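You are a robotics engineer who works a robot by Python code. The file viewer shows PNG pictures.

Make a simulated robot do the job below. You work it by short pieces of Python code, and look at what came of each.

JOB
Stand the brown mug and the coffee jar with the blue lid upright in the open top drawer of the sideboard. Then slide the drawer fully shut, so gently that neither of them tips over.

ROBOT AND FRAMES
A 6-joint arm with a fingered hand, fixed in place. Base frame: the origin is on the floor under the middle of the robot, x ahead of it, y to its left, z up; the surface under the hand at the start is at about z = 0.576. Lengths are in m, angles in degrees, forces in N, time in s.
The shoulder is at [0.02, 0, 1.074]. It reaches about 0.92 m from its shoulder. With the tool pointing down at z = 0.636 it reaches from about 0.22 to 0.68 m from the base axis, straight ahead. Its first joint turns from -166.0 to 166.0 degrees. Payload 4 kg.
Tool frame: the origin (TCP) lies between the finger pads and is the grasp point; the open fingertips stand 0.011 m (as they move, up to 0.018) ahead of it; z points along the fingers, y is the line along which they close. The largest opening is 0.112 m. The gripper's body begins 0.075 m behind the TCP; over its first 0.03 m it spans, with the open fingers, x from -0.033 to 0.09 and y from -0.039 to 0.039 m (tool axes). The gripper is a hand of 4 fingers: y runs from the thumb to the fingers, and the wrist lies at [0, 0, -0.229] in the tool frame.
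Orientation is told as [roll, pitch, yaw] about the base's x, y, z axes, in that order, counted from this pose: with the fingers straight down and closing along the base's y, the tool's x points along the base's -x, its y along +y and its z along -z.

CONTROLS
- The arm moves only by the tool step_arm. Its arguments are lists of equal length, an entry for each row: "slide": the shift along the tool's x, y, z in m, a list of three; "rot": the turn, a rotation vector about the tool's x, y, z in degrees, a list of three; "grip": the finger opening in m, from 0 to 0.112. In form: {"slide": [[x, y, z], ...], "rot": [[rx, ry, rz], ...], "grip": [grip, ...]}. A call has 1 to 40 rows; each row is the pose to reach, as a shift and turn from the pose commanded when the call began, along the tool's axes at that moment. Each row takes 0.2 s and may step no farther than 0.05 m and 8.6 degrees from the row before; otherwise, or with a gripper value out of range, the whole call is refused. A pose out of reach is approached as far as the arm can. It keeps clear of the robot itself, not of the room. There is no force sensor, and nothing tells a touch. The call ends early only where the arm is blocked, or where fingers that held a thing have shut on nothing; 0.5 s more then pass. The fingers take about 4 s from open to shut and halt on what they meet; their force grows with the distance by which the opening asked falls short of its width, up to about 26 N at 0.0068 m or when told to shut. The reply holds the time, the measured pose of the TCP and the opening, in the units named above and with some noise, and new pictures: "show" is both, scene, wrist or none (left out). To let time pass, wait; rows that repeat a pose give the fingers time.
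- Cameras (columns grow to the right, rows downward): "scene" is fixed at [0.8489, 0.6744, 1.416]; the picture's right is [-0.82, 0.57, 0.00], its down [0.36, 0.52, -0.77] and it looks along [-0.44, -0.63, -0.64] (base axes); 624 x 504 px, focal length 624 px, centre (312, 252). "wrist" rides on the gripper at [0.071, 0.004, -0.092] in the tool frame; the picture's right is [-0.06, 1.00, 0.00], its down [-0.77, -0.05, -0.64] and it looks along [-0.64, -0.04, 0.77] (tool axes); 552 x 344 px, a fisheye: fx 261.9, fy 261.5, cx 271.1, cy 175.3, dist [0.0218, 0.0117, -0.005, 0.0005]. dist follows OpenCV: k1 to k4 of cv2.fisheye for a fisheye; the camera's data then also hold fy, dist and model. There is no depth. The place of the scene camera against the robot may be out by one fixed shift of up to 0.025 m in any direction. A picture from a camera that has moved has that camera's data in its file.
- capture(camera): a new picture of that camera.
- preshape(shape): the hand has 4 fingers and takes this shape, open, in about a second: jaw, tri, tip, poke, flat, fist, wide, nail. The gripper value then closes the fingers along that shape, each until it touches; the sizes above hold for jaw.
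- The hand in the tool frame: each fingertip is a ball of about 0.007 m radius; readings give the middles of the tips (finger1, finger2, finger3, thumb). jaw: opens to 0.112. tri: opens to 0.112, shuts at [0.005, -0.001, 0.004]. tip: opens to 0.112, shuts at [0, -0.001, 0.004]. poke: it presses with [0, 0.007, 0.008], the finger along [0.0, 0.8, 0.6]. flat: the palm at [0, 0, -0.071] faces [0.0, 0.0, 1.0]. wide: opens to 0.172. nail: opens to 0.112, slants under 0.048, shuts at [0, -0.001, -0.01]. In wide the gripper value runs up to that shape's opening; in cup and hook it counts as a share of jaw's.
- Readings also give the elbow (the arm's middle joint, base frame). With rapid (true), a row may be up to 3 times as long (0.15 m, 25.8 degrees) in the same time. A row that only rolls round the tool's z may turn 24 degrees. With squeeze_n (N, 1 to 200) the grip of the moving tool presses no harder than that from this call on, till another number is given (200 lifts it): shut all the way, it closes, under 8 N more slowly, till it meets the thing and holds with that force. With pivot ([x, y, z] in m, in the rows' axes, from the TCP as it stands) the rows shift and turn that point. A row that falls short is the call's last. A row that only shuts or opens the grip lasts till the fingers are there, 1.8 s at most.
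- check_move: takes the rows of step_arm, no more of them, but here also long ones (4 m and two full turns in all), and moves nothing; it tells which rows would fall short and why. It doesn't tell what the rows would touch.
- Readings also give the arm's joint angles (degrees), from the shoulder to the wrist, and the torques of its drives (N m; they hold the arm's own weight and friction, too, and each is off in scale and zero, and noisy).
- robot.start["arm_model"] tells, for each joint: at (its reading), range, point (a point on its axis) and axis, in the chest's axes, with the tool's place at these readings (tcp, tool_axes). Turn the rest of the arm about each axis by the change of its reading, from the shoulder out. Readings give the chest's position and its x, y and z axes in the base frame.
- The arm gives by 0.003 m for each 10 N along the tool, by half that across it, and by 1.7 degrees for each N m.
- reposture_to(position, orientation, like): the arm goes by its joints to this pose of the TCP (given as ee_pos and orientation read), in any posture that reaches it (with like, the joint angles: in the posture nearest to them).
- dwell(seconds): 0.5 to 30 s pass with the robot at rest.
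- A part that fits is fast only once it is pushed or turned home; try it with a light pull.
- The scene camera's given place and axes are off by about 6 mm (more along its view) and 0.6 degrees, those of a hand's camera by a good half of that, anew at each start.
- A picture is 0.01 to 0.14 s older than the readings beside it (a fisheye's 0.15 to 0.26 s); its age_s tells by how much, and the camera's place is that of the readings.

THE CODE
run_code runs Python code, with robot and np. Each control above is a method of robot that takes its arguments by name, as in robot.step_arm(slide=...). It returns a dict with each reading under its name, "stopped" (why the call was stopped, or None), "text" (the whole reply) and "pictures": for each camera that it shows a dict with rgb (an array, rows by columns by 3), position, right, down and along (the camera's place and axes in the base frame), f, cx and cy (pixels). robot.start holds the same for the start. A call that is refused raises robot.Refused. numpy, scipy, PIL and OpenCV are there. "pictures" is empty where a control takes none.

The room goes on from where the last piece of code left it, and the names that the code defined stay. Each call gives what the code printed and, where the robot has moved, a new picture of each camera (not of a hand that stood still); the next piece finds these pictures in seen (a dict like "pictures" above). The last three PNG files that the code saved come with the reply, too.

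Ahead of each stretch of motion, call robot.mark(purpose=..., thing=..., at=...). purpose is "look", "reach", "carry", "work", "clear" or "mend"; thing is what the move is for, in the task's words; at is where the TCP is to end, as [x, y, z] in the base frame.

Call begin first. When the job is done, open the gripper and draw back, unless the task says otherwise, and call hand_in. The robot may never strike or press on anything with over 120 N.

Request:
begin()

```text
The code runs in /workdir/runs/start0.
time: 0.0
ee_pos: [0.3738, 0.2838, 1.0746]
orientation: [0.0, 0.1, 0.0]
finger_gap: 0.112
shape: jaw
fingertips: [[0.0193, 0.0625, 0.005], [0.0003, 0.0612, 0.0046], [-0.0189, 0.0618, 0.0062], [-0.0002, -0.0639, 0.0032]]
joint angles: [-38.8, 21.1, 0.0, 99.4, 0.0, 59.5, -51.2]
joint torques: [-0.48, -15.74, 0.28, -5.88, -0.07, -0.07, 0.15]
elbow: [0.1571, 0.1086, 1.4225]
chest position: [0.0001, -0.001, 1.074]
chest axes: [[1.0, 0.0, 0.0], [0.0, 1.0, 0.0], [0.0, 0.0, 1.0]]
at 0 s; pictures: scene, wrist
```

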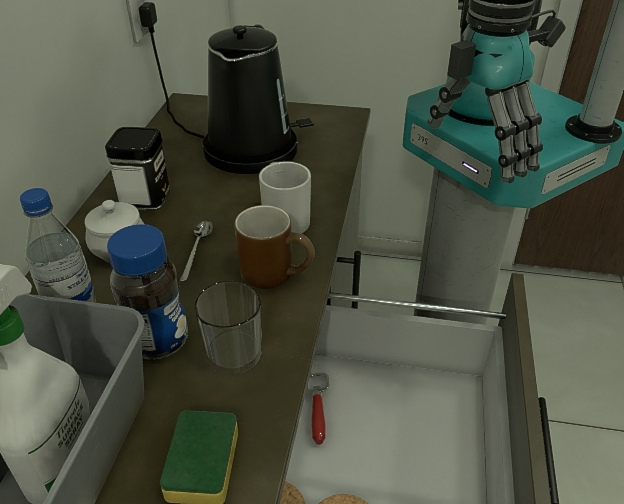

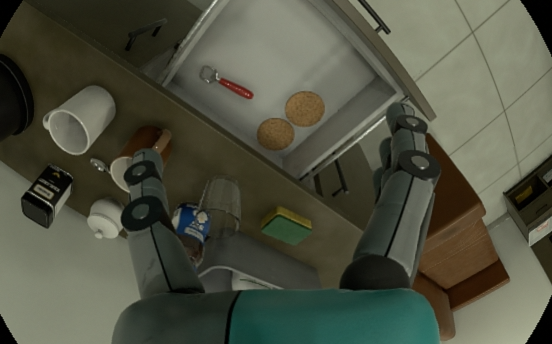

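```python
import json
s=robot.start
for k,v in s.items():
    if k not in('pictures',): print(k,':',v)
for c,p in s['pictures'].items():
    print(c,{k:(v if k!='rgb' else v.shape) for k,v in p.items()})
from PIL import Image
for c,p in s['pictures'].items():
    im=Image.fromarray(p['rgb']); im.resize((im.width*3,im.height*3),Image.LANCZOS).save(f'{c}0.png')
```

```text
stopped : None
text : time: 0.0
ee_pos: [0.3738, 0.2838, 1.0746]
orientation: [0.0, 0.1, 0.0]
finger_gap: 0.112
shape: jaw
fingertips: [[0.0193, 0.0625, 0.005], [0.0003, 0.0612, 0.0046], [-0.0189, 0.0618, 0.0062], [-0.0002, -0.0639, 0.0032]]
joint angles: [-38.8, 21.1, 0.0, 99.4, 0.0, 59.5, -51.2]
joint torques: [-0.48, -15.74, 0.28, -5.88, -0.07, -0.07, 0.15]
elbow: [0.1571, 0.1086, 1.4225]
chest position: [0.0001, -0.001, 1.074]
chest axes: [[1.0, 0.0, 0.0], [0.0, 1.0, 0.0], [0.0, 0.0, 1.0]]
time : 0.0
ee_pos : [0.3738, 0.2838, 1.0746]
orientation : [0.0, 0.1, 0.0]
finger_gap : 0.112
shape : jaw
fingertips : [[0.0193, 0.0625, 0.005], [0.0003, 0.0612, 0.0046], [-0.0189, 0.0618, 0.0062], [-0.0002, -0.0639, 0.0032]]
joint angles : [-38.8, 21.1, 0.0, 99.4, 0.0, 59.5, -51.2]
joint torques : [-0.48, -15.74, 0.28, -5.88, -0.07, -0.07, 0.15]
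elbow : [0.1571, 0.1086, 1.4225]
chest position : [0.0001, -0.001, 1.074]
chest axes : [[1.0, 0.0, 0.0], [0.0, 1.0, 0.0], [0.0, 0.0, 1.0]]
arm_model : {'at': [-38.78, 21.06, 0.0, 99.42, -0.01, 59.52, -51.21], 'range': [[-164.0, 164.0], [-84.0, 118.0], [0.0, 0.0], [2.0, 147.0], [-84.0, 84.0], [-115.0, 115.0], [-172.0, 172.0]], 'point': [[0.02, 0.0, -0.1647], [0.02, 0.0, 0.0], [0.0526, 0.0262, 0.1088], [0.1559, 0.1092, 0.3491], [0.3211, 0.2419, 0.2677], [0.3732, 0.2838, 0.2283], [0.3732, 0.2838, 0.1583]], 'axis': [[0.0, 0.0, -1.0], [-0.6264, 0.7795, 0.0], [0.0, 0.0, 0.0], [-0.6264, 0.7795, 0.0], [-0.3954, -0.3177, -0.8618], [-0.6265, 0.7794, 0.0001], [0.0, 0.0001, -1.0]], 'slides': [False, False, False, False, False, False, False], 'tcp': [0.3732, 0.2839, -0.0004], 'tool_axes': [[-1.0, -0.0001, 0.0], [-0.0001, 1.0, 0.0001], [0.0, 0.0001, -1.0]]}
scene {'position': array([0.8489, 0.6744, 1.416 ]), 'right': array([-0.8214,  0.5703,  0.    ]), 'down': array([ 0.3628,  0.5225, -0.7716]), 'along': array([-0.4401, -0.6338, -0.6361]), 'f': 623.7, 'cx': 312.0, 'cy': 252.0, 'age_s': 0.032, 'rgb': (504, 624, 3)}
wrist {'position': array([0.3022, 0.2896, 1.1648]), 'right': array([6.290e-02, 9.981e-01, 7.000e-04]), 'down': array([ 0.7665, -0.0488,  0.6404]), 'along': array([ 0.6392, -0.0397, -0.768 ]), 'f': 261.9, 'cx': 271.1, 'cy': 175.3, 'fy': 261.5, 'dist': array([ 0.0218,  0.0117, -0.005 ,  0.0005]), 'model': 'fisheye', 'age_s': 0.193, 'rgb': (344, 552, 3)}
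at 0 s; pictures: scene0.png, wrist0.png
```

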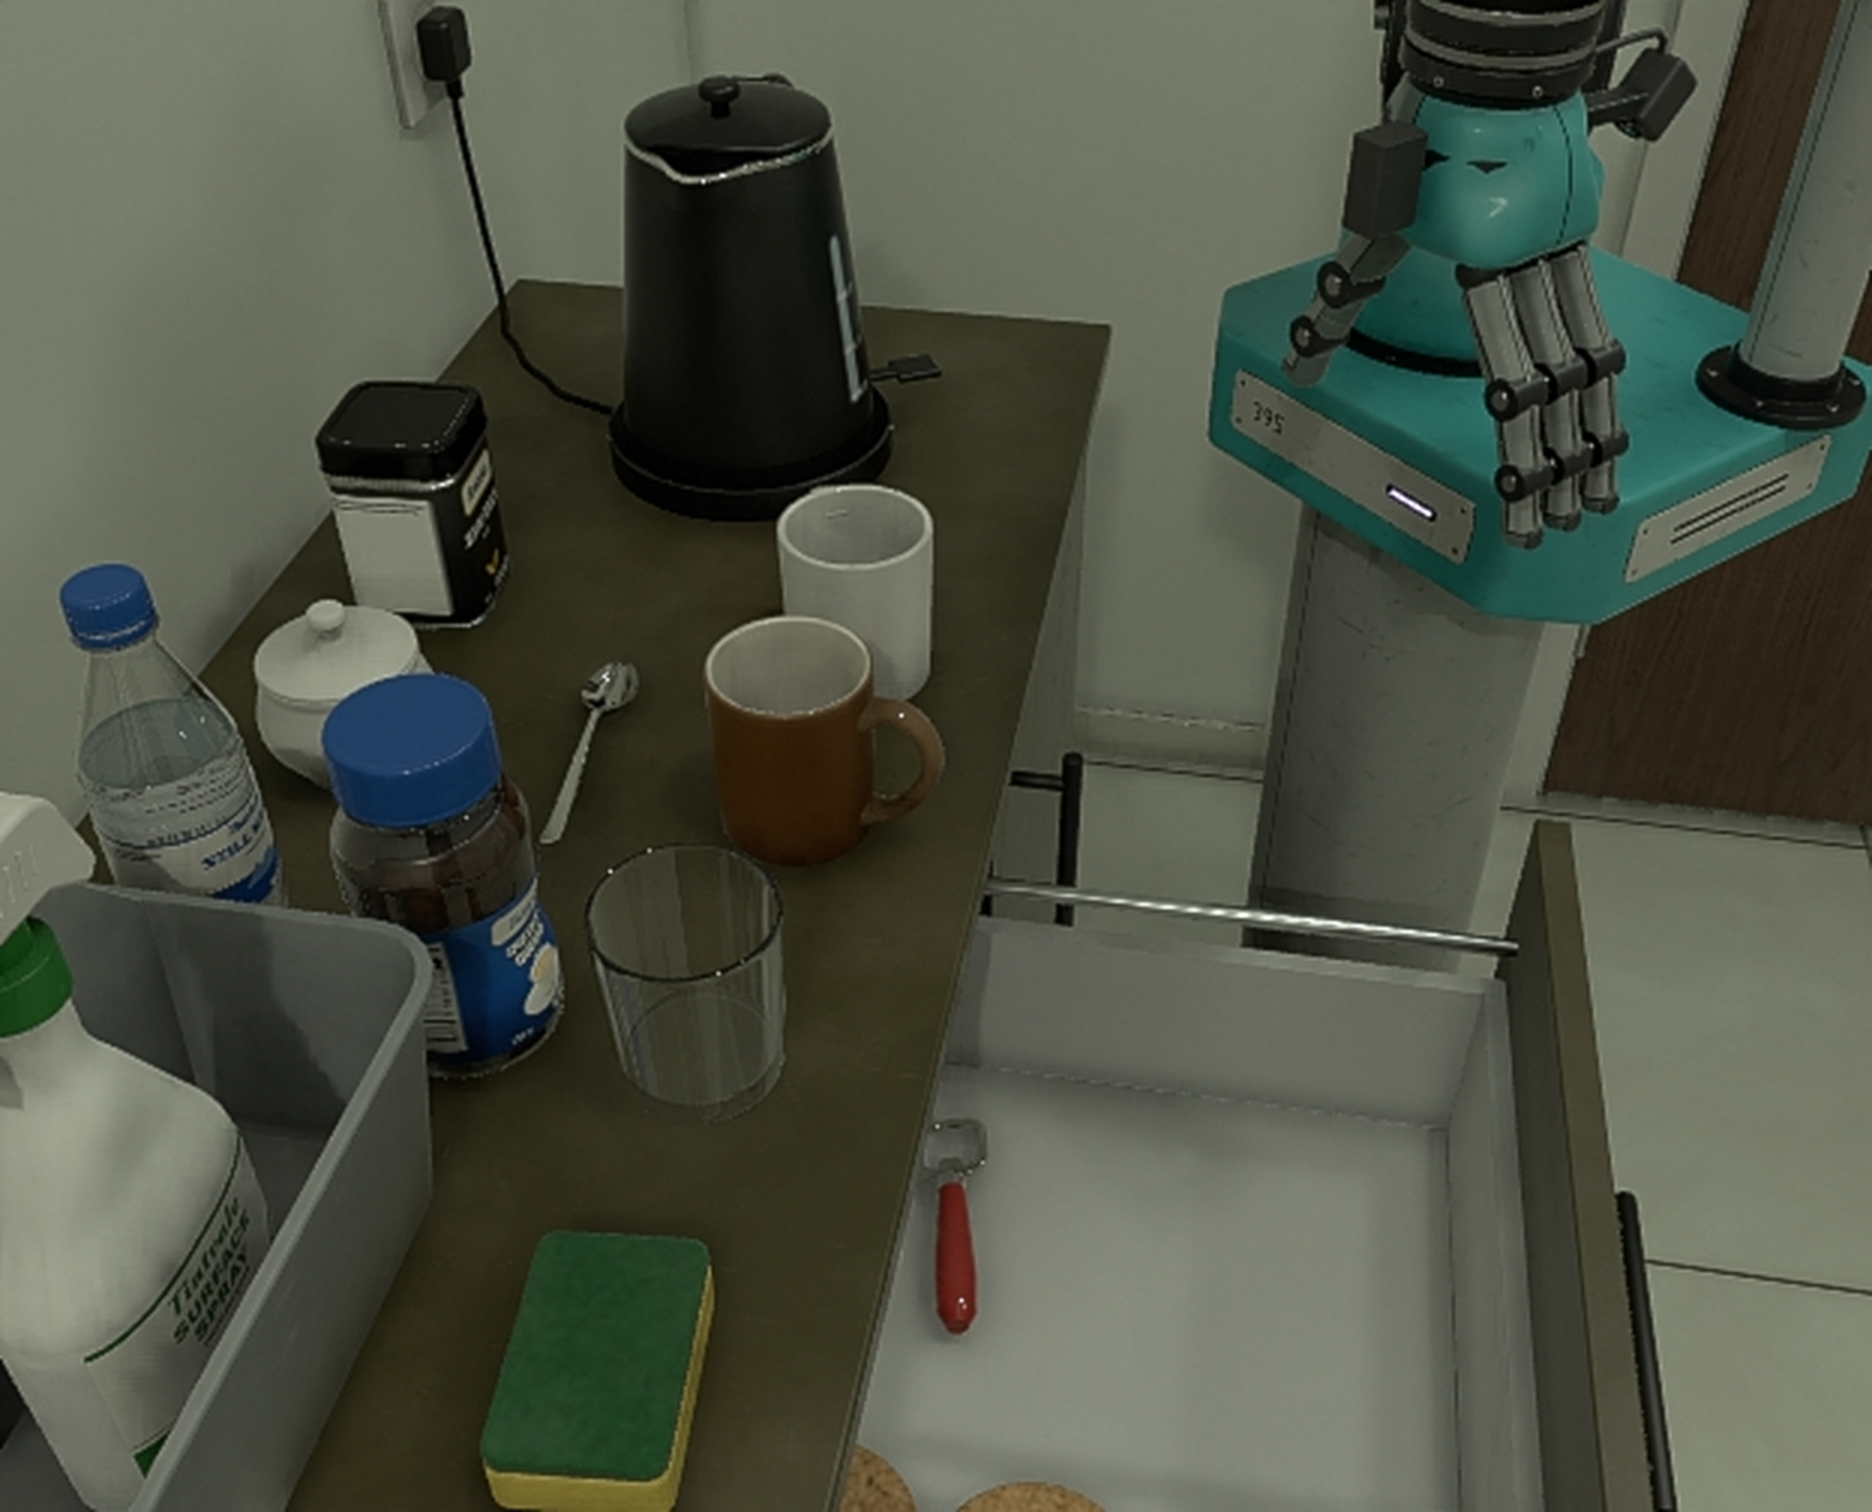

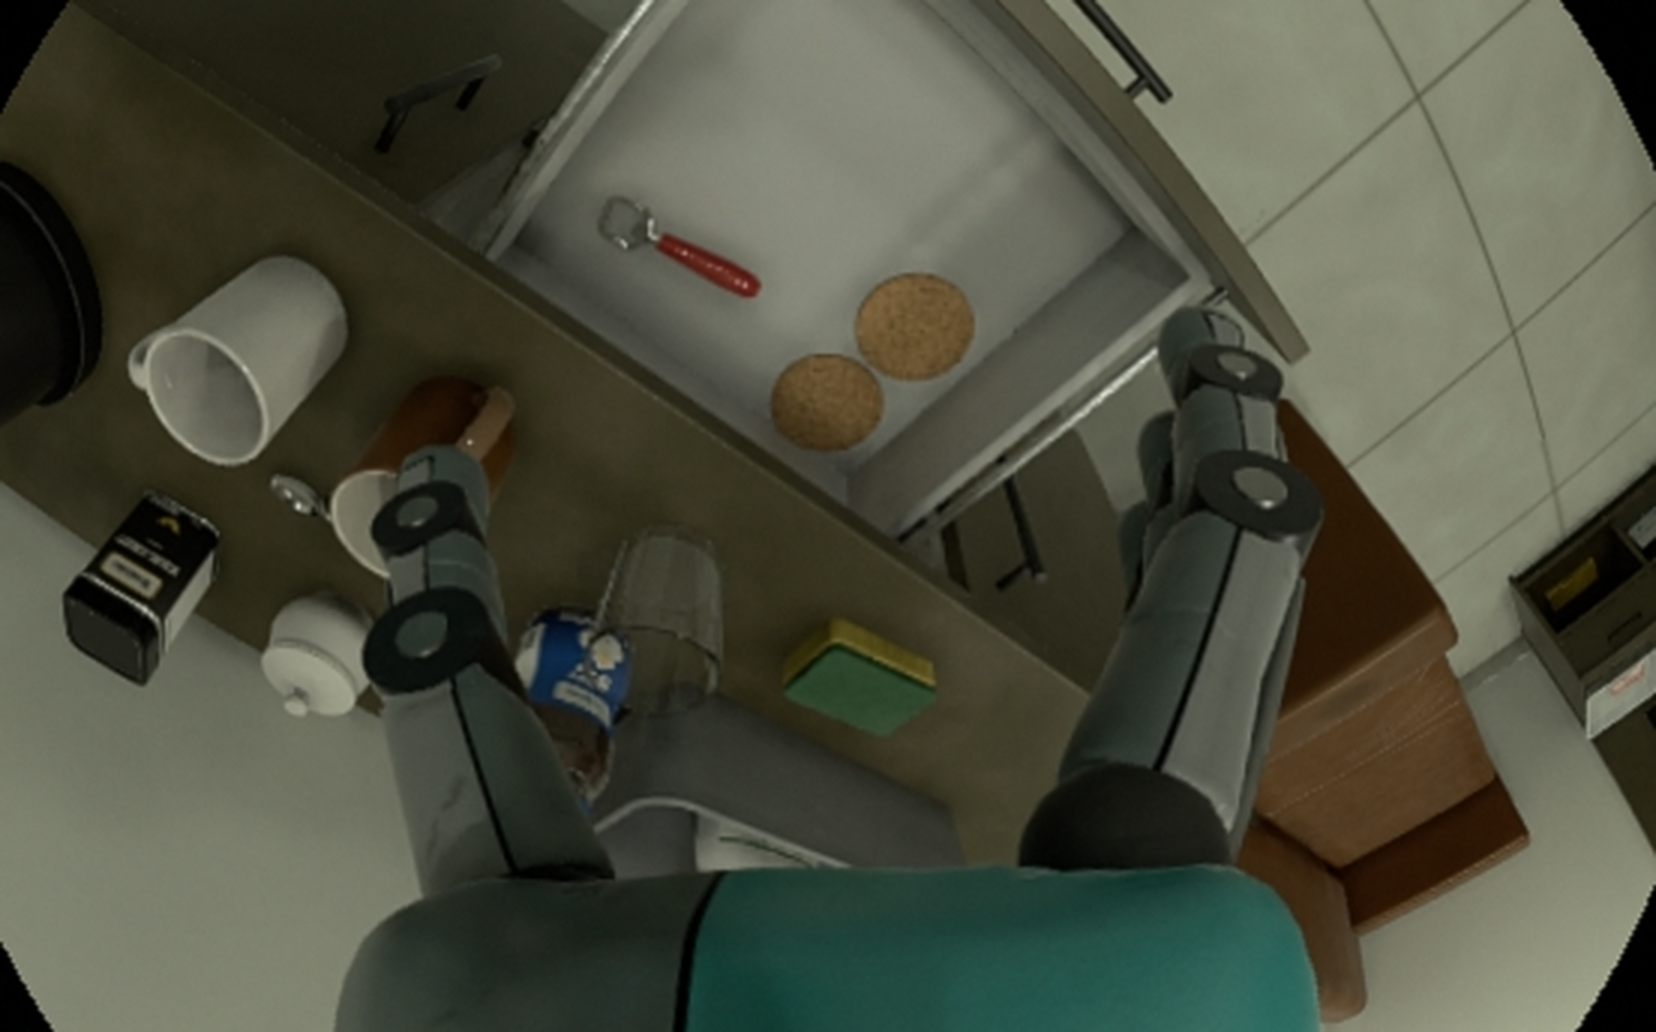

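```python
import cv2
from PIL import Image, ImageDraw
from scipy.spatial.transform import Rotation as Rot
from scipy.optimize import least_squares
np.set_printoptions(precision=4,suppress=True)
def camR(c): 
    R=np.stack([c['right'],c['down'],c['along']],1).astype(float)
    u,_,vt=np.linalg.svd(R); return u@vt
def ray(c,uv):
    u,v=uv
    x=(u-c['cx'])/c['f']; y=(v-c['cy'])/c.get('fy',c['f'])
    if c.get('model')=='fisheye':
        td=np.hypot(x,y); k=c['dist']; t=td
        for _ in range(20):
            t=td/(1+k[0]*t**2+k[1]*t**4+k[2]*t**6+k[3]*t**8)
        d=np.array([np.sin(t)*x/max(td,1e-9),np.sin(t)*y/max(td,1e-9),np.cos(t)])
    else:
        d=np.array([x,y,1.]); d/=np.linalg.norm(d)
    return np.array(c['position'],float),camR(c)@d
def proj(c,P):
    P=np.atleast_2d(np.array(P,float)); q=(P-np.array(c['position']))@camR(c)
    if c.get('model')=='fisheye':
        r=np.hypot(q[:,0],q[:,1]); t=np.arctan2(r,q[:,2]); k=c['dist']
        td=t*(1+k[0]*t**2+k[1]*t**4+k[2]*t**6+k[3]*t**8)
        x=td*q[:,0]/np.maximum(r,1e-9); y=td*q[:,1]/np.maximum(r,1e-9)
    else:
        x=q[:,0]/q[:,2]; y=q[:,1]/q[:,2]
    return np.stack([c['cx']+c['f']*x,c['cy']+c.get('fy',c['f'])*y],1)
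def onz(c,uv,z):
    o,d=ray(c,uv); return o+d*(z-o[2])/d[2]
def tri(*obs):
    A=np.zeros((3,3));b=np.zeros(3);rs=[ray(c,uv) for c,uv in obs]
    for o,d in rs:
        M=np.eye(3)-np.outer(d,d);A+=M;b+=M@o
    p=np.linalg.solve(A,b)
    return p,[round(float(np.linalg.norm(np.cross(p-o,d))),4) for o,d in rs]
def avgcap(cam,n=6):
    ps=[robot.capture(camera=cam)['pictures'][cam] for _ in range(n)]
    c=dict(ps[-1]); c['rgb']=np.mean([p['rgb'].astype(float) for p in ps],0).round().astype(np.uint8)
    for k in('position','right','down','along'): c[k]=np.mean([p[k] for p in ps],0)
    return c
def crop(c,box,name,sc=6,gamma=0.75,pts=None,lines=None,step=10):
    x0,y0,x1,y1=box
    a=(255*(c['rgb']/255.)**gamma).astype(np.uint8)
    im=Image.fromarray(a).crop(box).resize(((x1-x0)*sc,(y1-y0)*sc),Image.BICUBIC)
    d=ImageDraw.Draw(im)
    for x in range((x0//step+1)*step,x1,step):
        d.line([((x-x0)*sc,0),((x-x0)*sc,8)],fill='yellow'); d.text(((x-x0)*sc+2,8),str(x),fill='yellow')
    for y in range((y0//step+1)*step,y1,step):
        d.line([(0,(y-y0)*sc),(8,(y-y0)*sc)],fill='yellow'); d.text((10,(y-y0)*sc-5),str(y),fill='yellow')
    for x in range((x0//step+1)*step,x1,step):
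        for y in range((y0//step+1)*step,y1,step):
            d.point([((x-x0)*sc,(y-y0)*sc),((x-x0)*sc+1,(y-y0)*sc),((x-x0)*sc,(y-y0)*sc+1),((x-x0)*sc+1,(y-y0)*sc+1)],fill='yellow')
    if pts is not None:
        for u,v in pts:
            X=(u-x0)*sc;Y=(v-y0)*sc; d.ellipse([X-2,Y-2,X+2,Y+2],fill='red')
    if lines is not None:
        for L in lines:
            d.line([((u-x0)*sc,(v-y0)*sc) for u,v in L],fill='magenta')
    im.save(name)
S0=avgcap('scene'); W0=avgcap('wrist')
print({k:v for k,v in W0.items() if k!='rgb'})
R0=np.diag([-1.,1,-1])
def Rof(o): return Rot.from_euler('xyz',o,degrees=True).as_matrix()@R0
tips=np.array(s['ee_pos'])+np.array([[0.019,0.063,0.004],[0,0.063,0.004],[-0.019,0.063,0.004],[0,-0.064,0.003]])@Rof(s['orientation']).T
print(proj(S0,tips),proj(W0,tips))
crop(S0,(400,0,600,200),'a.png',6,pts=proj(S0,tips))
crop(S0,(90,140,340,390),'b.png',6)
crop(W0,(20,60,330,300),'c.png',5,pts=proj(W0,tips))
```

```text
{'position': array([0.3022, 0.2896, 1.1648]), 'right': array([0.0629, 0.9981, 0.0007]), 'down': array([ 0.7665, -0.0488,  0.6404]), 'along': array([ 0.6392, -0.0397, -0.768 ]), 'f': 261.9, 'cx': 271.1, 'cy': 175.3, 'fy': 261.5, 'dist': array([ 0.0218,  0.0117, -0.005 ,  0.0005]), 'model': 'fisheye', 'age_s': 0.193}
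[[523.8648 170.8016]
 [511.3466 176.5177]
 [498.4959 182.3856]
 [426.0504 126.4809]] [[408.4924 123.4872]
 [399.5424 158.1171]
 [390.9335 187.3173]
 [140.0275 172.4778]]
at 0 s; pictures: a.png, b.png, c.png
```

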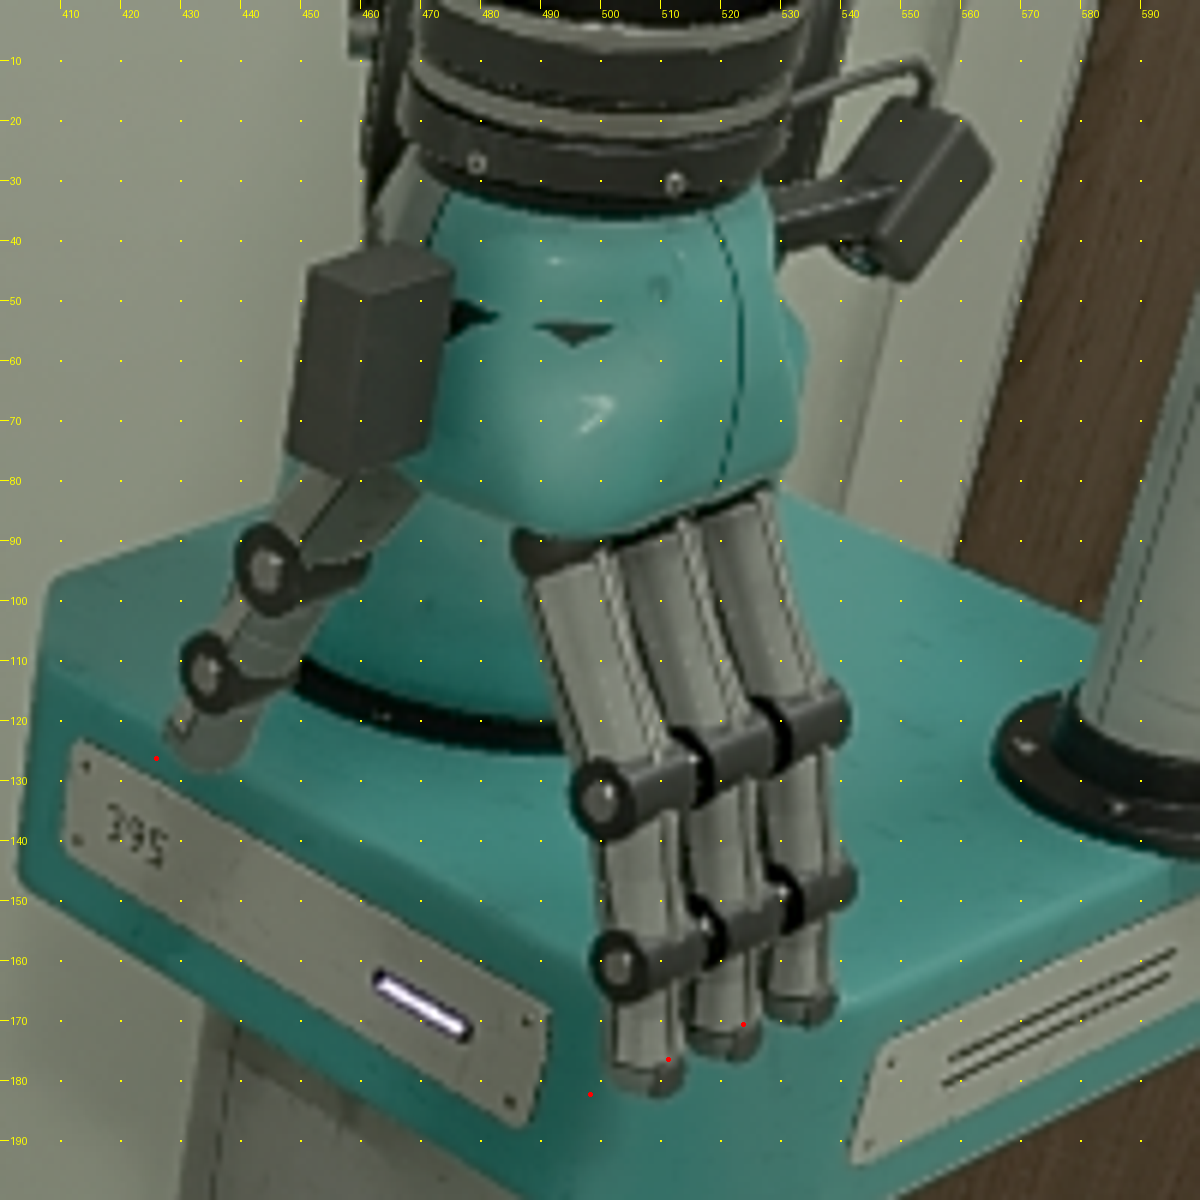

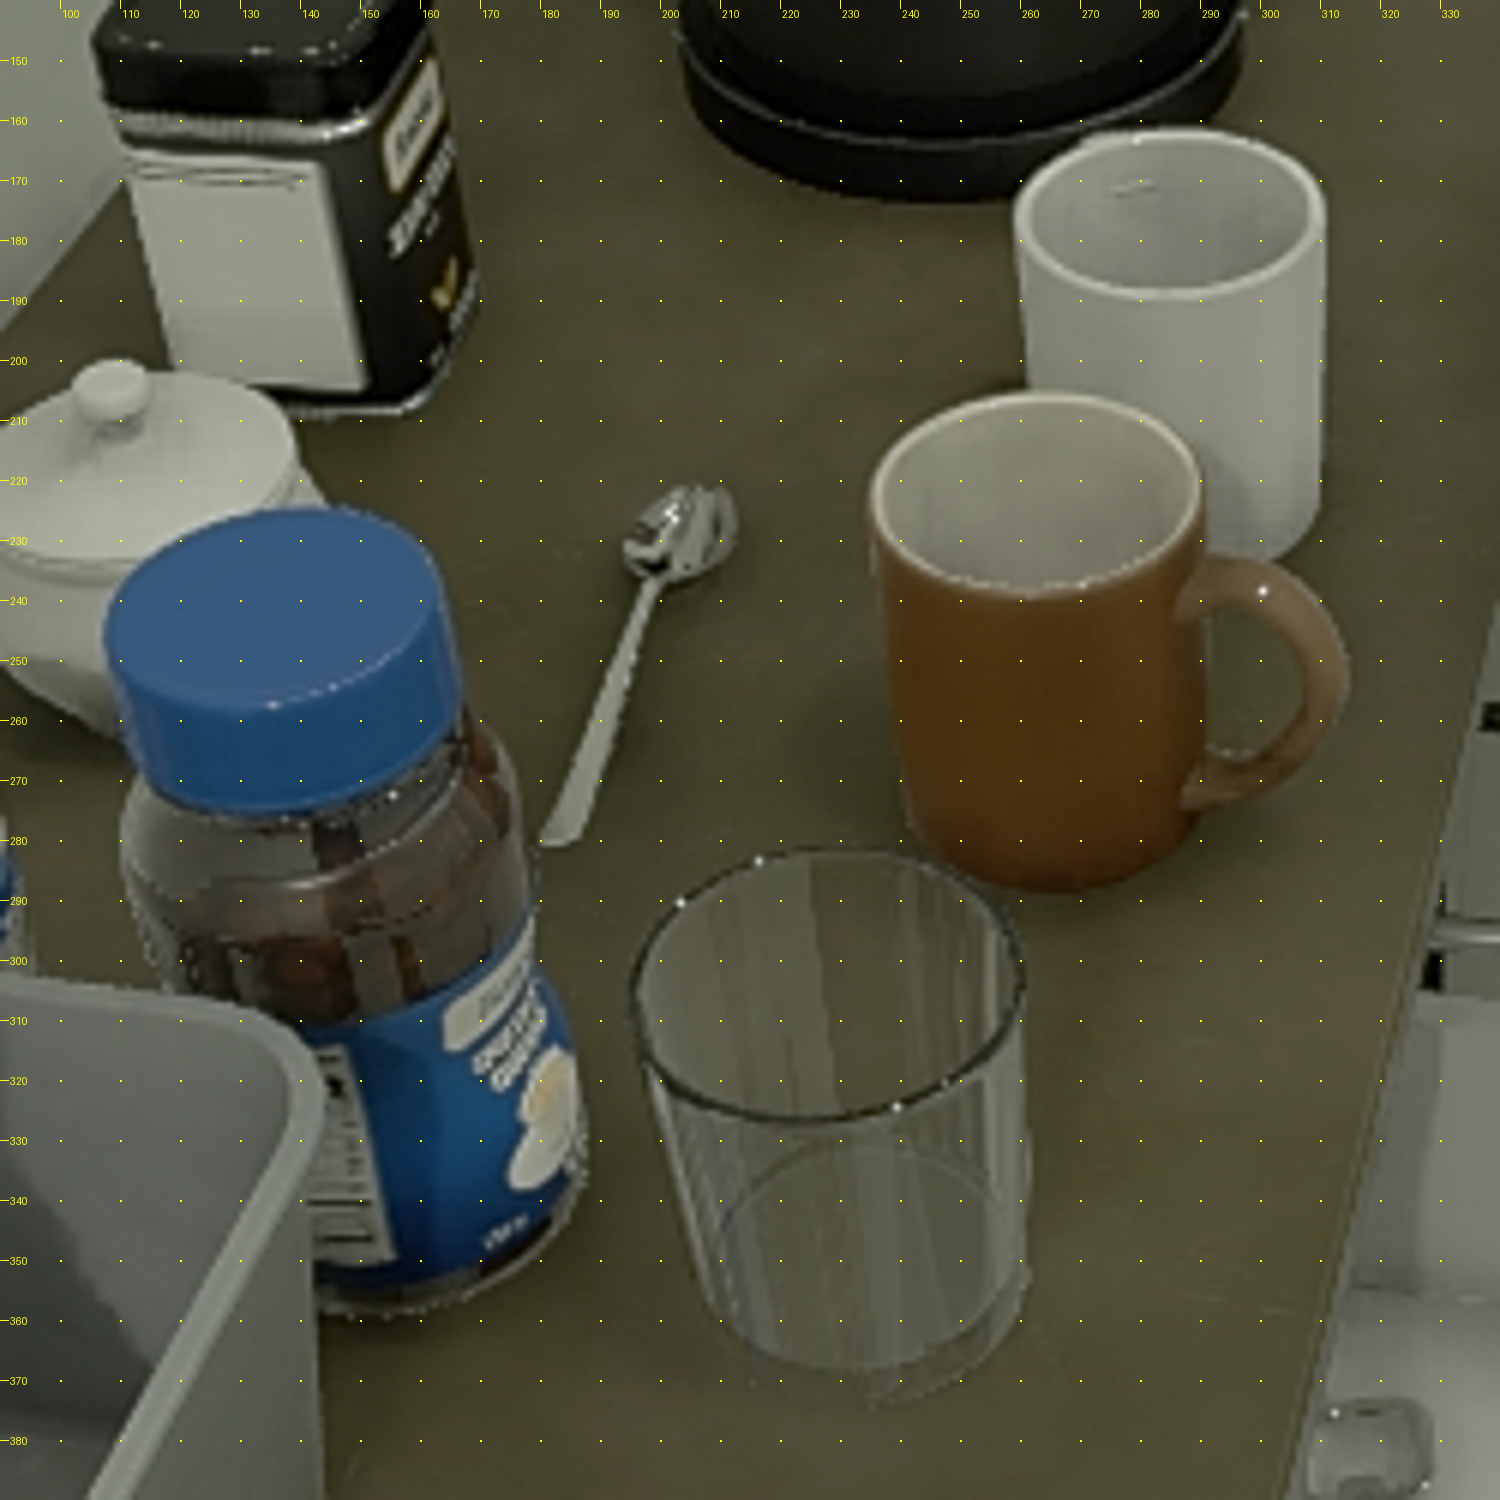

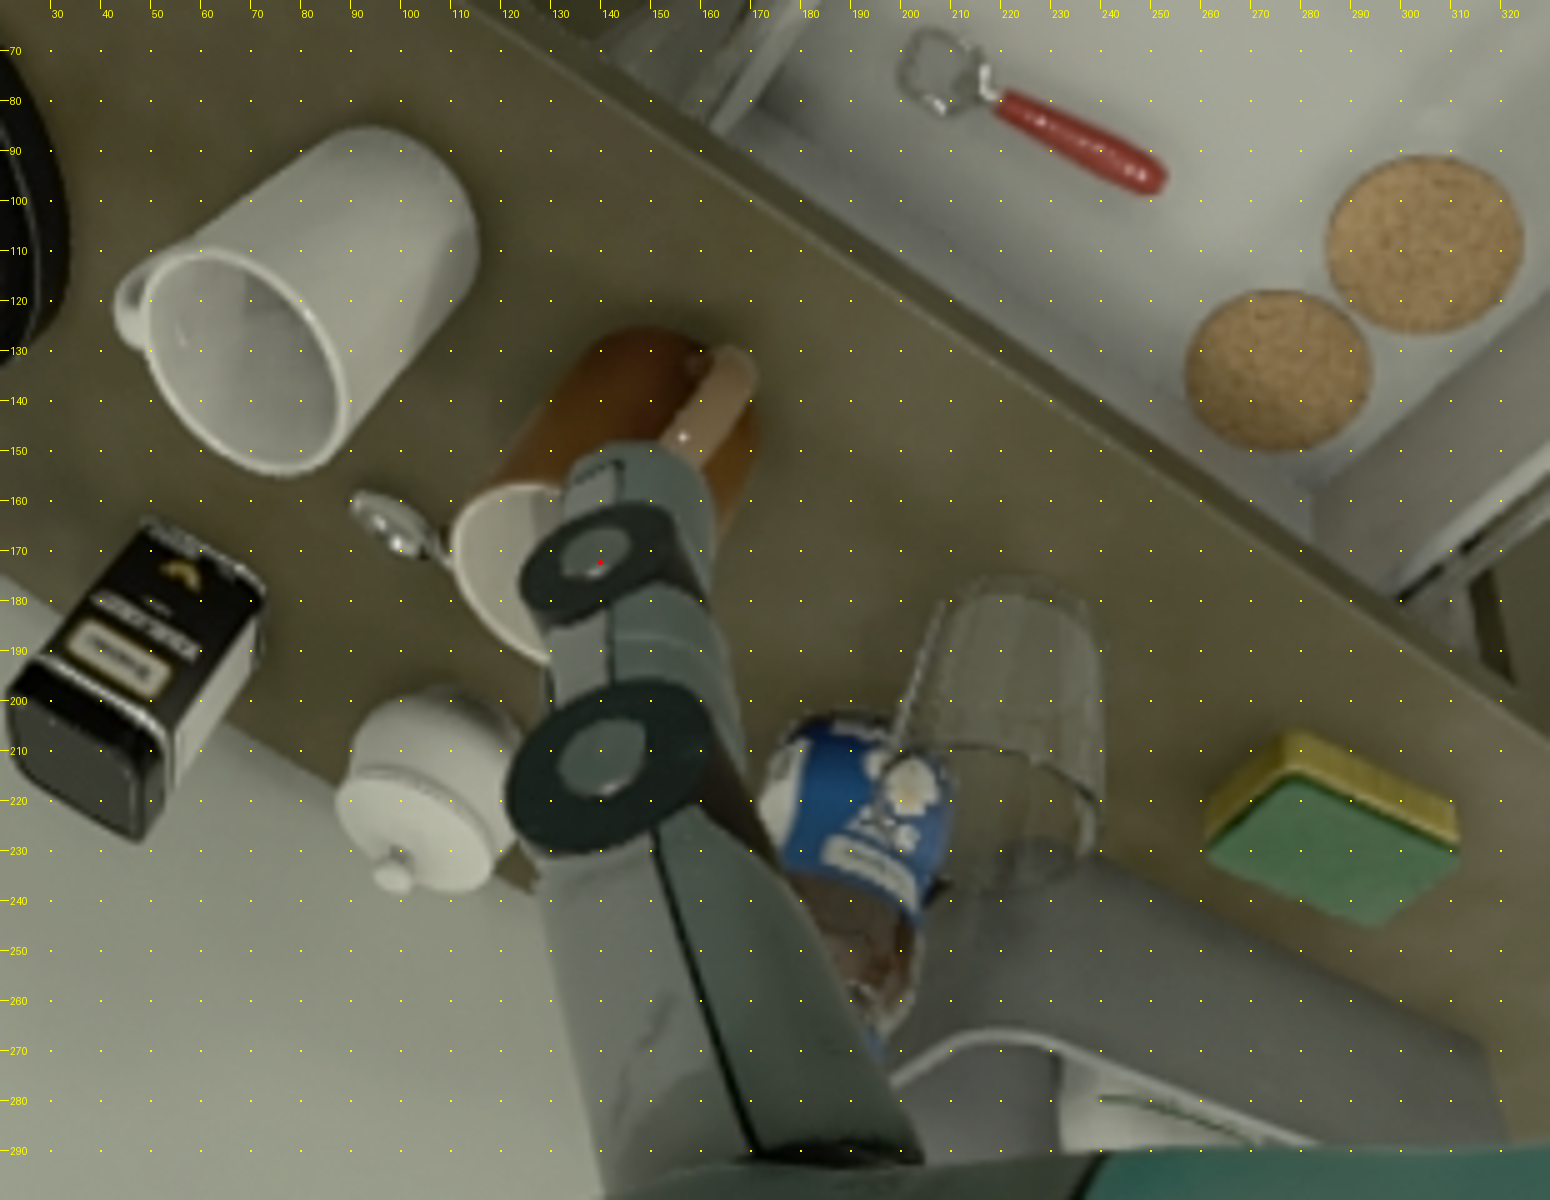

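```python
cor={'knob':((108.5,205),(98.5,235.5)),'wm':((285,175.3),(69,132.5)),'spoon':((203.5,229),(98,164.5)),
'optip':((319,443.5),(252.7,96.5)),'opst':((317.5,395),(220,80)),'ophead':((318.5,381),(207.5,74)),
'spc':((200.5,451),(286.5,230)),'glassrim':((228,303.5),(217,223)),'label':((171.5,305),(194,233))}
for k,(a,b) in cor.items(): print(k,*tri((S0,a),(W0,b)))
tippx=np.array([[533,165.3],[520.6,171.2],[507.8,177],[435,122.5]])
def adj(c,dp,dr):
    c=dict(c); R=Rot.from_rotvec(dr).as_matrix()@camR(c)
    c['position']=np.array(c['position'])+dp; c['right'],c['down'],c['along']=R.T; return c
def res(x):
    S=adj(S0,x[:3],x[3:6]); W=adj(W0,x[6:9],x[9:12]); r=[]
    r+=list(((proj(S,tips)-tippx)/1.0).ravel())
    for k,(a,b) in cor.items():
        p,_=tri((S,a),(W,b)); w=2 if k in('glassrim',) else 0.7
        r+=list((proj(S,p)[0]-a)/w)+list((proj(W,p)[0]-b)/w)
        if k=='ophead': r.append((p[2]-0.580)/0.005)
    r+=list(x[:3]/0.015)+list(x[3:6]/np.radians(0.5))+list(x[6:9]/0.003)+list(x[9:12]/np.radians(0.35))
    return np.array(r)
o=least_squares(res,np.zeros(12)); x=o.x; print(x[:3],np.degrees(x[3:6]),x[6:9],np.degrees(x[9:]),o.cost)
S=adj(S0,x[:3],x[3:6]); W=adj(W0,x[6:9],x[9:12]); X0=x
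for k,(a,b) in cor.items(): print(k,*tri((S,a),(W,b)))
print(proj(S,tips)-tippx)
crop(S0,(270,240,580,504),'a.png',5)
crop(W0,(150,0,460,210),'c.png',5)
```

```text
knob [ 0.6699 -0.0944  0.8943] [0.0038, 0.0038]
wm [ 0.4264 -0.0022  0.9045] [0.0039, 0.0039]
spoon [ 0.5441 -0.0617  0.8183] [0.0025, 0.0025]
optip [0.5332 0.2348 0.5983] [0.0022, 0.0022]
opst [0.4851 0.1648 0.6032] [0.0007, 0.0007]
ophead [0.4672 0.1399 0.6017] [0.0024, 0.0024]
spc [0.7308 0.2949 0.8283] [0.0004, 0.0004]
glassrim [0.6254 0.179  0.8939] [0.002, 0.002]
label [0.6758 0.1213 0.8743] [0.0008, 0.0008]
[ 0.0066 -0.0016 -0.0003] [ 0.0868 -0.3848  0.1733] [-0.0014 -0.0013  0.0045] [-0.1953  0.1223 -0.0621] 5.391494777187188
knob [ 0.68   -0.1084  0.8871] [0.0004, 0.0004]
wm [ 0.4308 -0.0193  0.8925] [0.001, 0.001]
spoon [ 0.5519 -0.0783  0.806 ] [0.0002, 0.0002]
optip [0.5405 0.2275 0.5806] [0.0005, 0.0005]
opst [0.4911 0.1545 0.5831] [0.0007, 0.0007]
ophead [0.4726 0.1284 0.5806] [0.0012, 0.0012]
spc [0.7415 0.2917 0.8222] [0.0002, 0.0002]
glassrim [0.6354 0.1728 0.8872] [0.0013, 0.0013]
label [0.6864 0.1136 0.8675] [0.0005, 0.0005]
[[ 0.1543  0.1917]
 [ 0.0889  0.0192]
 [ 0.0974  0.0966]
 [-0.3624 -0.9542]]
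at 0 s; pictures: a.png, c.png
```

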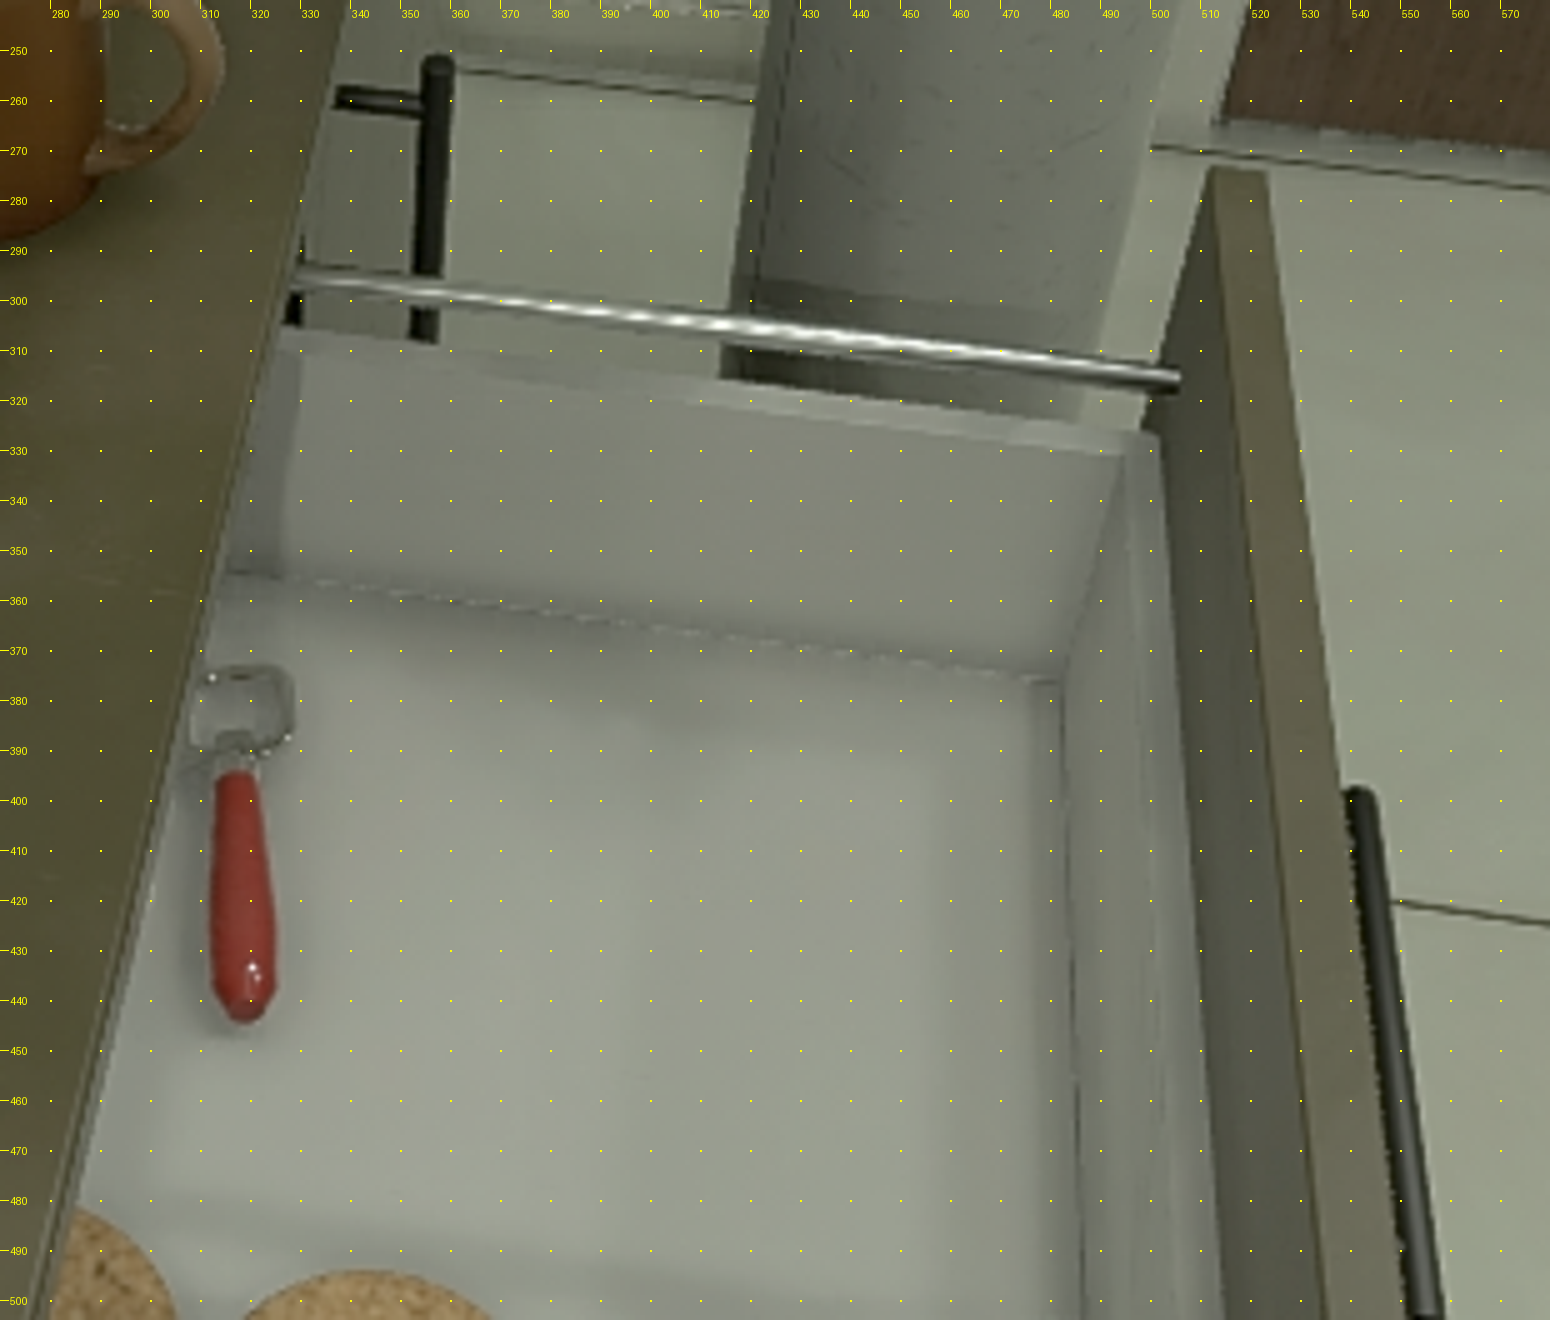

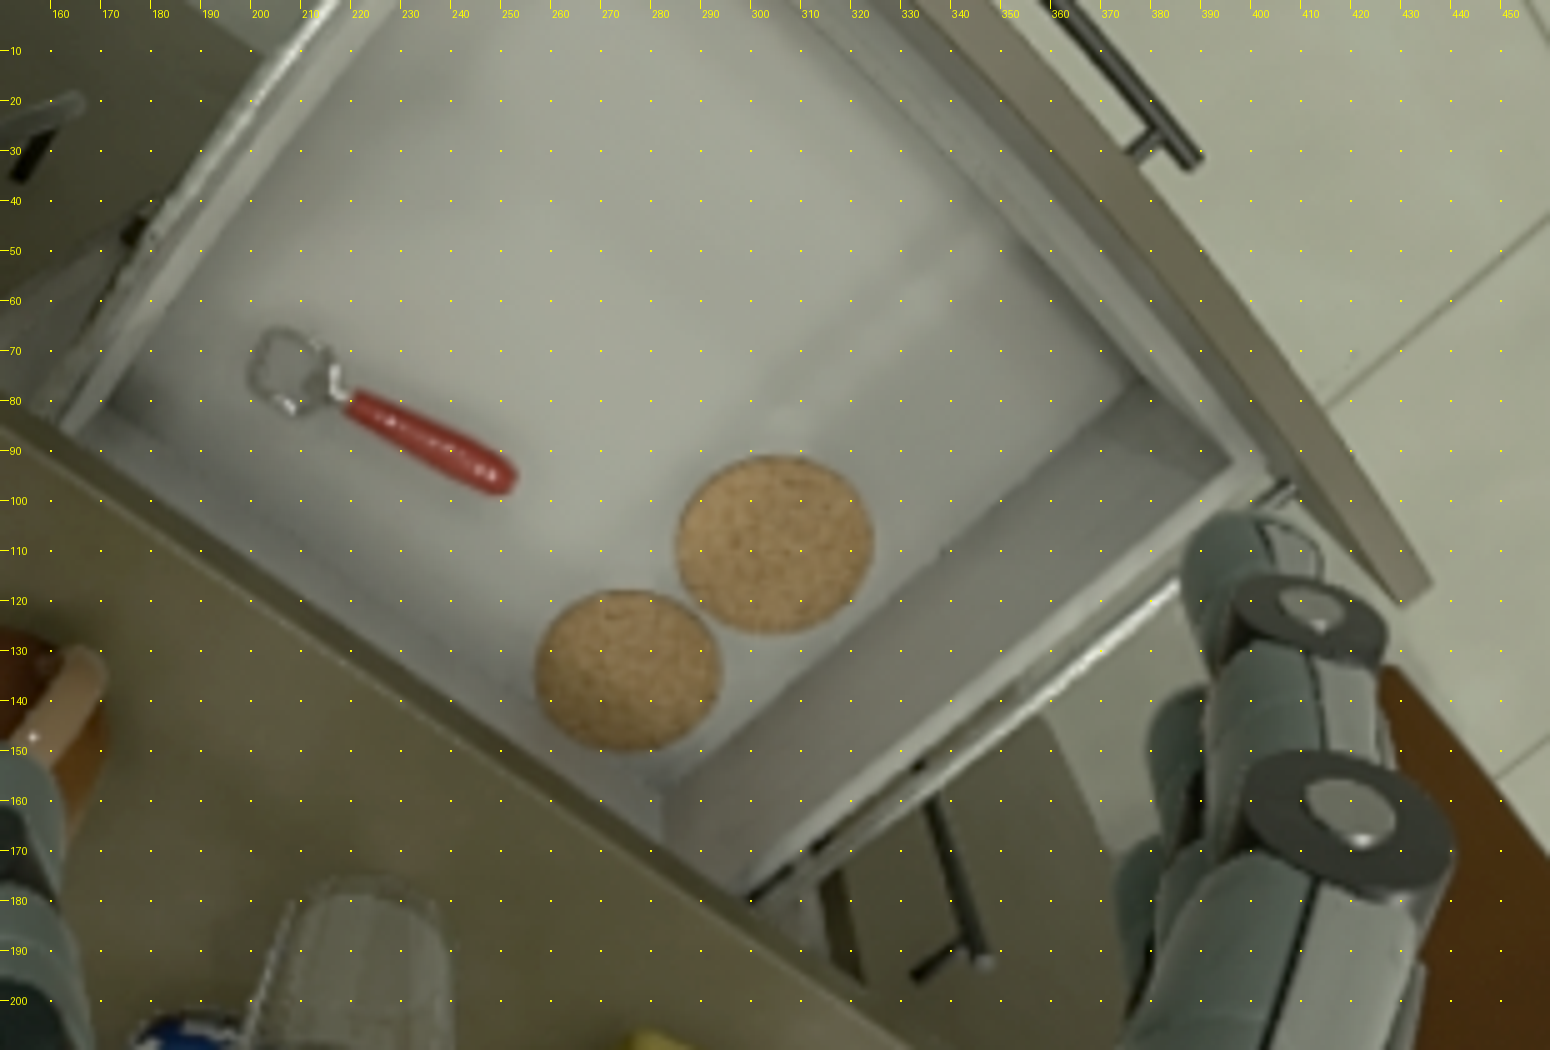

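```python
for zc in (0.79,0.80,0.81):
    print('zc',zc)
    e=[onz(S,p,zc) for p in [(370,108.5),(339,240),(303.5,390),(277,500)]]
    w=[onz(W,p,zc) for p in [(150,85),(250,152.5),(330,210)]]
    d=e[-1]-e[0]; d/=np.linalg.norm(d); n=np.array([-d[1],d[0],0])
    print(np.degrees(np.arctan2(d[1],d[0])),[round(p@n,4) for p in e],[round(p@n,4) for p in w])
U=d; N=n  # U along the counter, N out of the sideboard
def un(p): p=np.array(p); return np.array([p@U,p@N,p[2]])
def xy(u,n,z): return U*u+N*n+np.array([0,0,z])
print('floor')
for p in [(316,354),(482,376.5),(486,500)]: print(un(onz(S,p,0.576)))
for p in [(171,81),(283,158),(378,75.5),(305,108.5),(275.5,134),(207,74),(252,96)]: print(un(onz(W,p,0.576)))
for z in (0.75,0.76,0.77,0.78):
    print('front top',z,[un(onz(S,p,z))[:2] for p in [(511.5,273.5),(523.5,274),(535,500),(550.5,500)]],[un(onz(W,p,z))[:2] for p in [(430,121.5),(436.5,116),(333,0),(346,0)]])
for z in (0.68,0.70,0.72,0.74):
    print('handle',z,[un(onz(S,p,z))[:2] for p in [(541.5,399),(555,500)]],[un(onz(W,p,z))[:2] for p in [(389,32.5),(360,0)]])
for z in (0.68,0.70,0.72,0.74):
    print('rail',z,[un(onz(S,p,z))[:2] for p in [(330,295),(505,316)]],[un(onz(W,p,z))[:2] for p in [(216,0),(190,34),(408,97),(350,142)]])
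def circ(c,pts,z):
    P=np.array([onz(c,p,z)[:2] for p in pts]); A=np.c_[2*P,np.ones(len(P))]; q=np.linalg.lstsq(A,(P**2).sum(1),rcond=None)[0]
    r=np.sqrt(q[2]+q[0]**2+q[1]**2); return q[:2],round(r,4),round(float(np.std(np.linalg.norm(P-q[:2],axis=1))),4)
for z in (0.88,0.89,0.90):
    print('mug',z,circ(S,[(235,222),(290.5,221),(264,205),(261,239.7),(243,211),(283,210.5),(242,234),(282,234)],z),circ(W,[(126,156.5),(115,159),(110,169),(113,180),(120,188),(129,192.5)],z))
print('mugbase',circ(S,[(243,279),(252,286),(265,288.5),(279,285.5),(288,277)],0.80))
for z in (0.94,0.95,0.96,0.97):
    print('lid',z,circ(S,[(107.5,245),(115,233.5),(128,226.5),(143,224.5),(156,228.5),(162.5,238),(157,249),(145,255),(130,257.5),(115,255)],z))
print('jarbase',circ(S,[(143,358),(155,359.5),(170,356),(182,347),(188,335)],0.80))
```

```text
zc 0.79
45.10475480562702 [np.float64(-0.2314), np.float64(-0.231), np.float64(-0.2309), np.float64(-0.2314)] [np.float64(-0.2339), np.float64(-0.2325), np.float64(-0.2366)]
zc 0.8
45.10475480562702 [np.float64(-0.2298), np.float64(-0.2294), np.float64(-0.2293), np.float64(-0.2298)] [np.float64(-0.228), np.float64(-0.2266), np.float64(-0.2306)]
zc 0.81
45.10475480562702 [np.float64(-0.2282), np.float64(-0.2278), np.float64(-0.2277), np.float64(-0.2282)] [np.float64(-0.222), np.float64(-0.2207), np.float64(-0.2246)]
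floor
[ 0.3638 -0.2582  0.576 ]
[0.3637 0.0274 0.576 ]
[0.5886 0.027  0.576 ]
[ 0.3608 -0.3177  0.576 ]
[ 0.7235 -0.312   0.576 ]
[0.727  0.0249 0.576 ]
[ 0.661  -0.1635  0.576 ]
[ 0.6558 -0.2677  0.576 ]
[ 0.4233 -0.248   0.576 ]
[ 0.5414 -0.2245  0.576 ]
front top 0.75 [array([0.2923, 0.0465]), array([0.2902, 0.0652]), array([0.6808, 0.0485]), array([0.6777, 0.0656])] [array([0.7909, 0.042 ]), array([0.7905, 0.0597]), array([0.4905, 0.044 ]), array([0.5042, 0.0587])]
front top 0.76 [array([0.3041, 0.0438]), array([0.3021, 0.0623]), array([0.6868, 0.0458]), array([0.6838, 0.0627])] [array([0.782 , 0.0407]), array([0.7816, 0.0581]), array([0.4887, 0.0427]), array([0.5021, 0.0571])]
front top 0.77 [array([0.316 , 0.0412]), array([0.314 , 0.0593]), array([0.6928, 0.0431]), array([0.6898, 0.0597])] [array([0.773 , 0.0395]), array([0.7727, 0.0564]), array([0.487 , 0.0414]), array([0.5   , 0.0554])]
front top 0.78 [array([0.3278, 0.0385]), array([0.3258, 0.0564]), array([0.6988, 0.0404]), array([0.6959, 0.0568])] [array([0.7641, 0.0383]), array([0.7638, 0.0547]), array([0.4852, 0.0402]), array([0.4979, 0.0538])]
handle 0.68 [array([0.4791, 0.0905]), array([0.6344, 0.0918])] [array([0.6196, 0.0914]), array([0.5361, 0.0893])]
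handle 0.7 [array([0.4954, 0.0845]), array([0.6465, 0.0858])] [array([0.6113, 0.0872]), array([0.5312, 0.0853])]
handle 0.72 [array([0.5118, 0.0784]), array([0.6586, 0.0797])] [array([0.603 , 0.0831]), array([0.5263, 0.0812])]
handle 0.74 [array([0.5281, 0.0724]), array([0.6708, 0.0736])] [array([0.5947, 0.079 ]), array([0.5214, 0.0772])]
rail 0.68 [array([ 0.3193, -0.2418]), array([0.3185, 0.0482])] [array([ 0.3508, -0.0817]), array([ 0.3498, -0.1609]), array([0.7594, 0.0409]), array([ 0.7527, -0.1244])]
rail 0.7 [array([ 0.34  , -0.2388]), array([0.3392, 0.0433])] [array([ 0.3535, -0.0787]), array([ 0.3525, -0.1547]), array([0.7453, 0.0388]), array([ 0.739 , -0.1197])]
rail 0.72 [array([ 0.3607, -0.2358]), array([0.3599, 0.0384])] [array([ 0.3562, -0.0758]), array([ 0.3552, -0.1485]), array([0.7313, 0.0368]), array([ 0.7252, -0.115 ])]
rail 0.74 [array([ 0.3814, -0.2328]), array([0.3806, 0.0335])] [array([ 0.3589, -0.0728]), array([ 0.358 , -0.1423]), array([0.7173, 0.0347]), array([ 0.7115, -0.1104])]
mug 0.88 (array([0.5117, 0.0464]), np.float64(0.0399), 0.0008) (array([0.5302, 0.0505]), np.float64(0.0399), 0.0006)
mug 0.89 (array([0.5182, 0.0581]), np.float64(0.0392), 0.0007) (array([0.5223, 0.0587]), np.float64(0.0385), 0.0006)
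mug 0.9 (array([0.5246, 0.0698]), np.float64(0.0384), 0.0007) (array([0.5144, 0.0669]), np.float64(0.0372), 0.0006)
mugbase (array([0.5212, 0.062 ]), np.float64(0.0354), 0.0003)
lid 0.94 (array([0.6976, 0.0605]), np.float64(0.0325), 0.0006)
lid 0.95 (array([0.7009, 0.0733]), np.float64(0.0318), 0.0005)
lid 0.96 (array([0.7042, 0.0862]), np.float64(0.0311), 0.0005)
lid 0.97 (array([0.7076, 0.0991]), np.float64(0.0304), 0.0005)
jarbase (array([0.7053, 0.0917]), np.float64(0.0383), 0.0002)
at 0 s; pictures: none, as the robot has not moved
```

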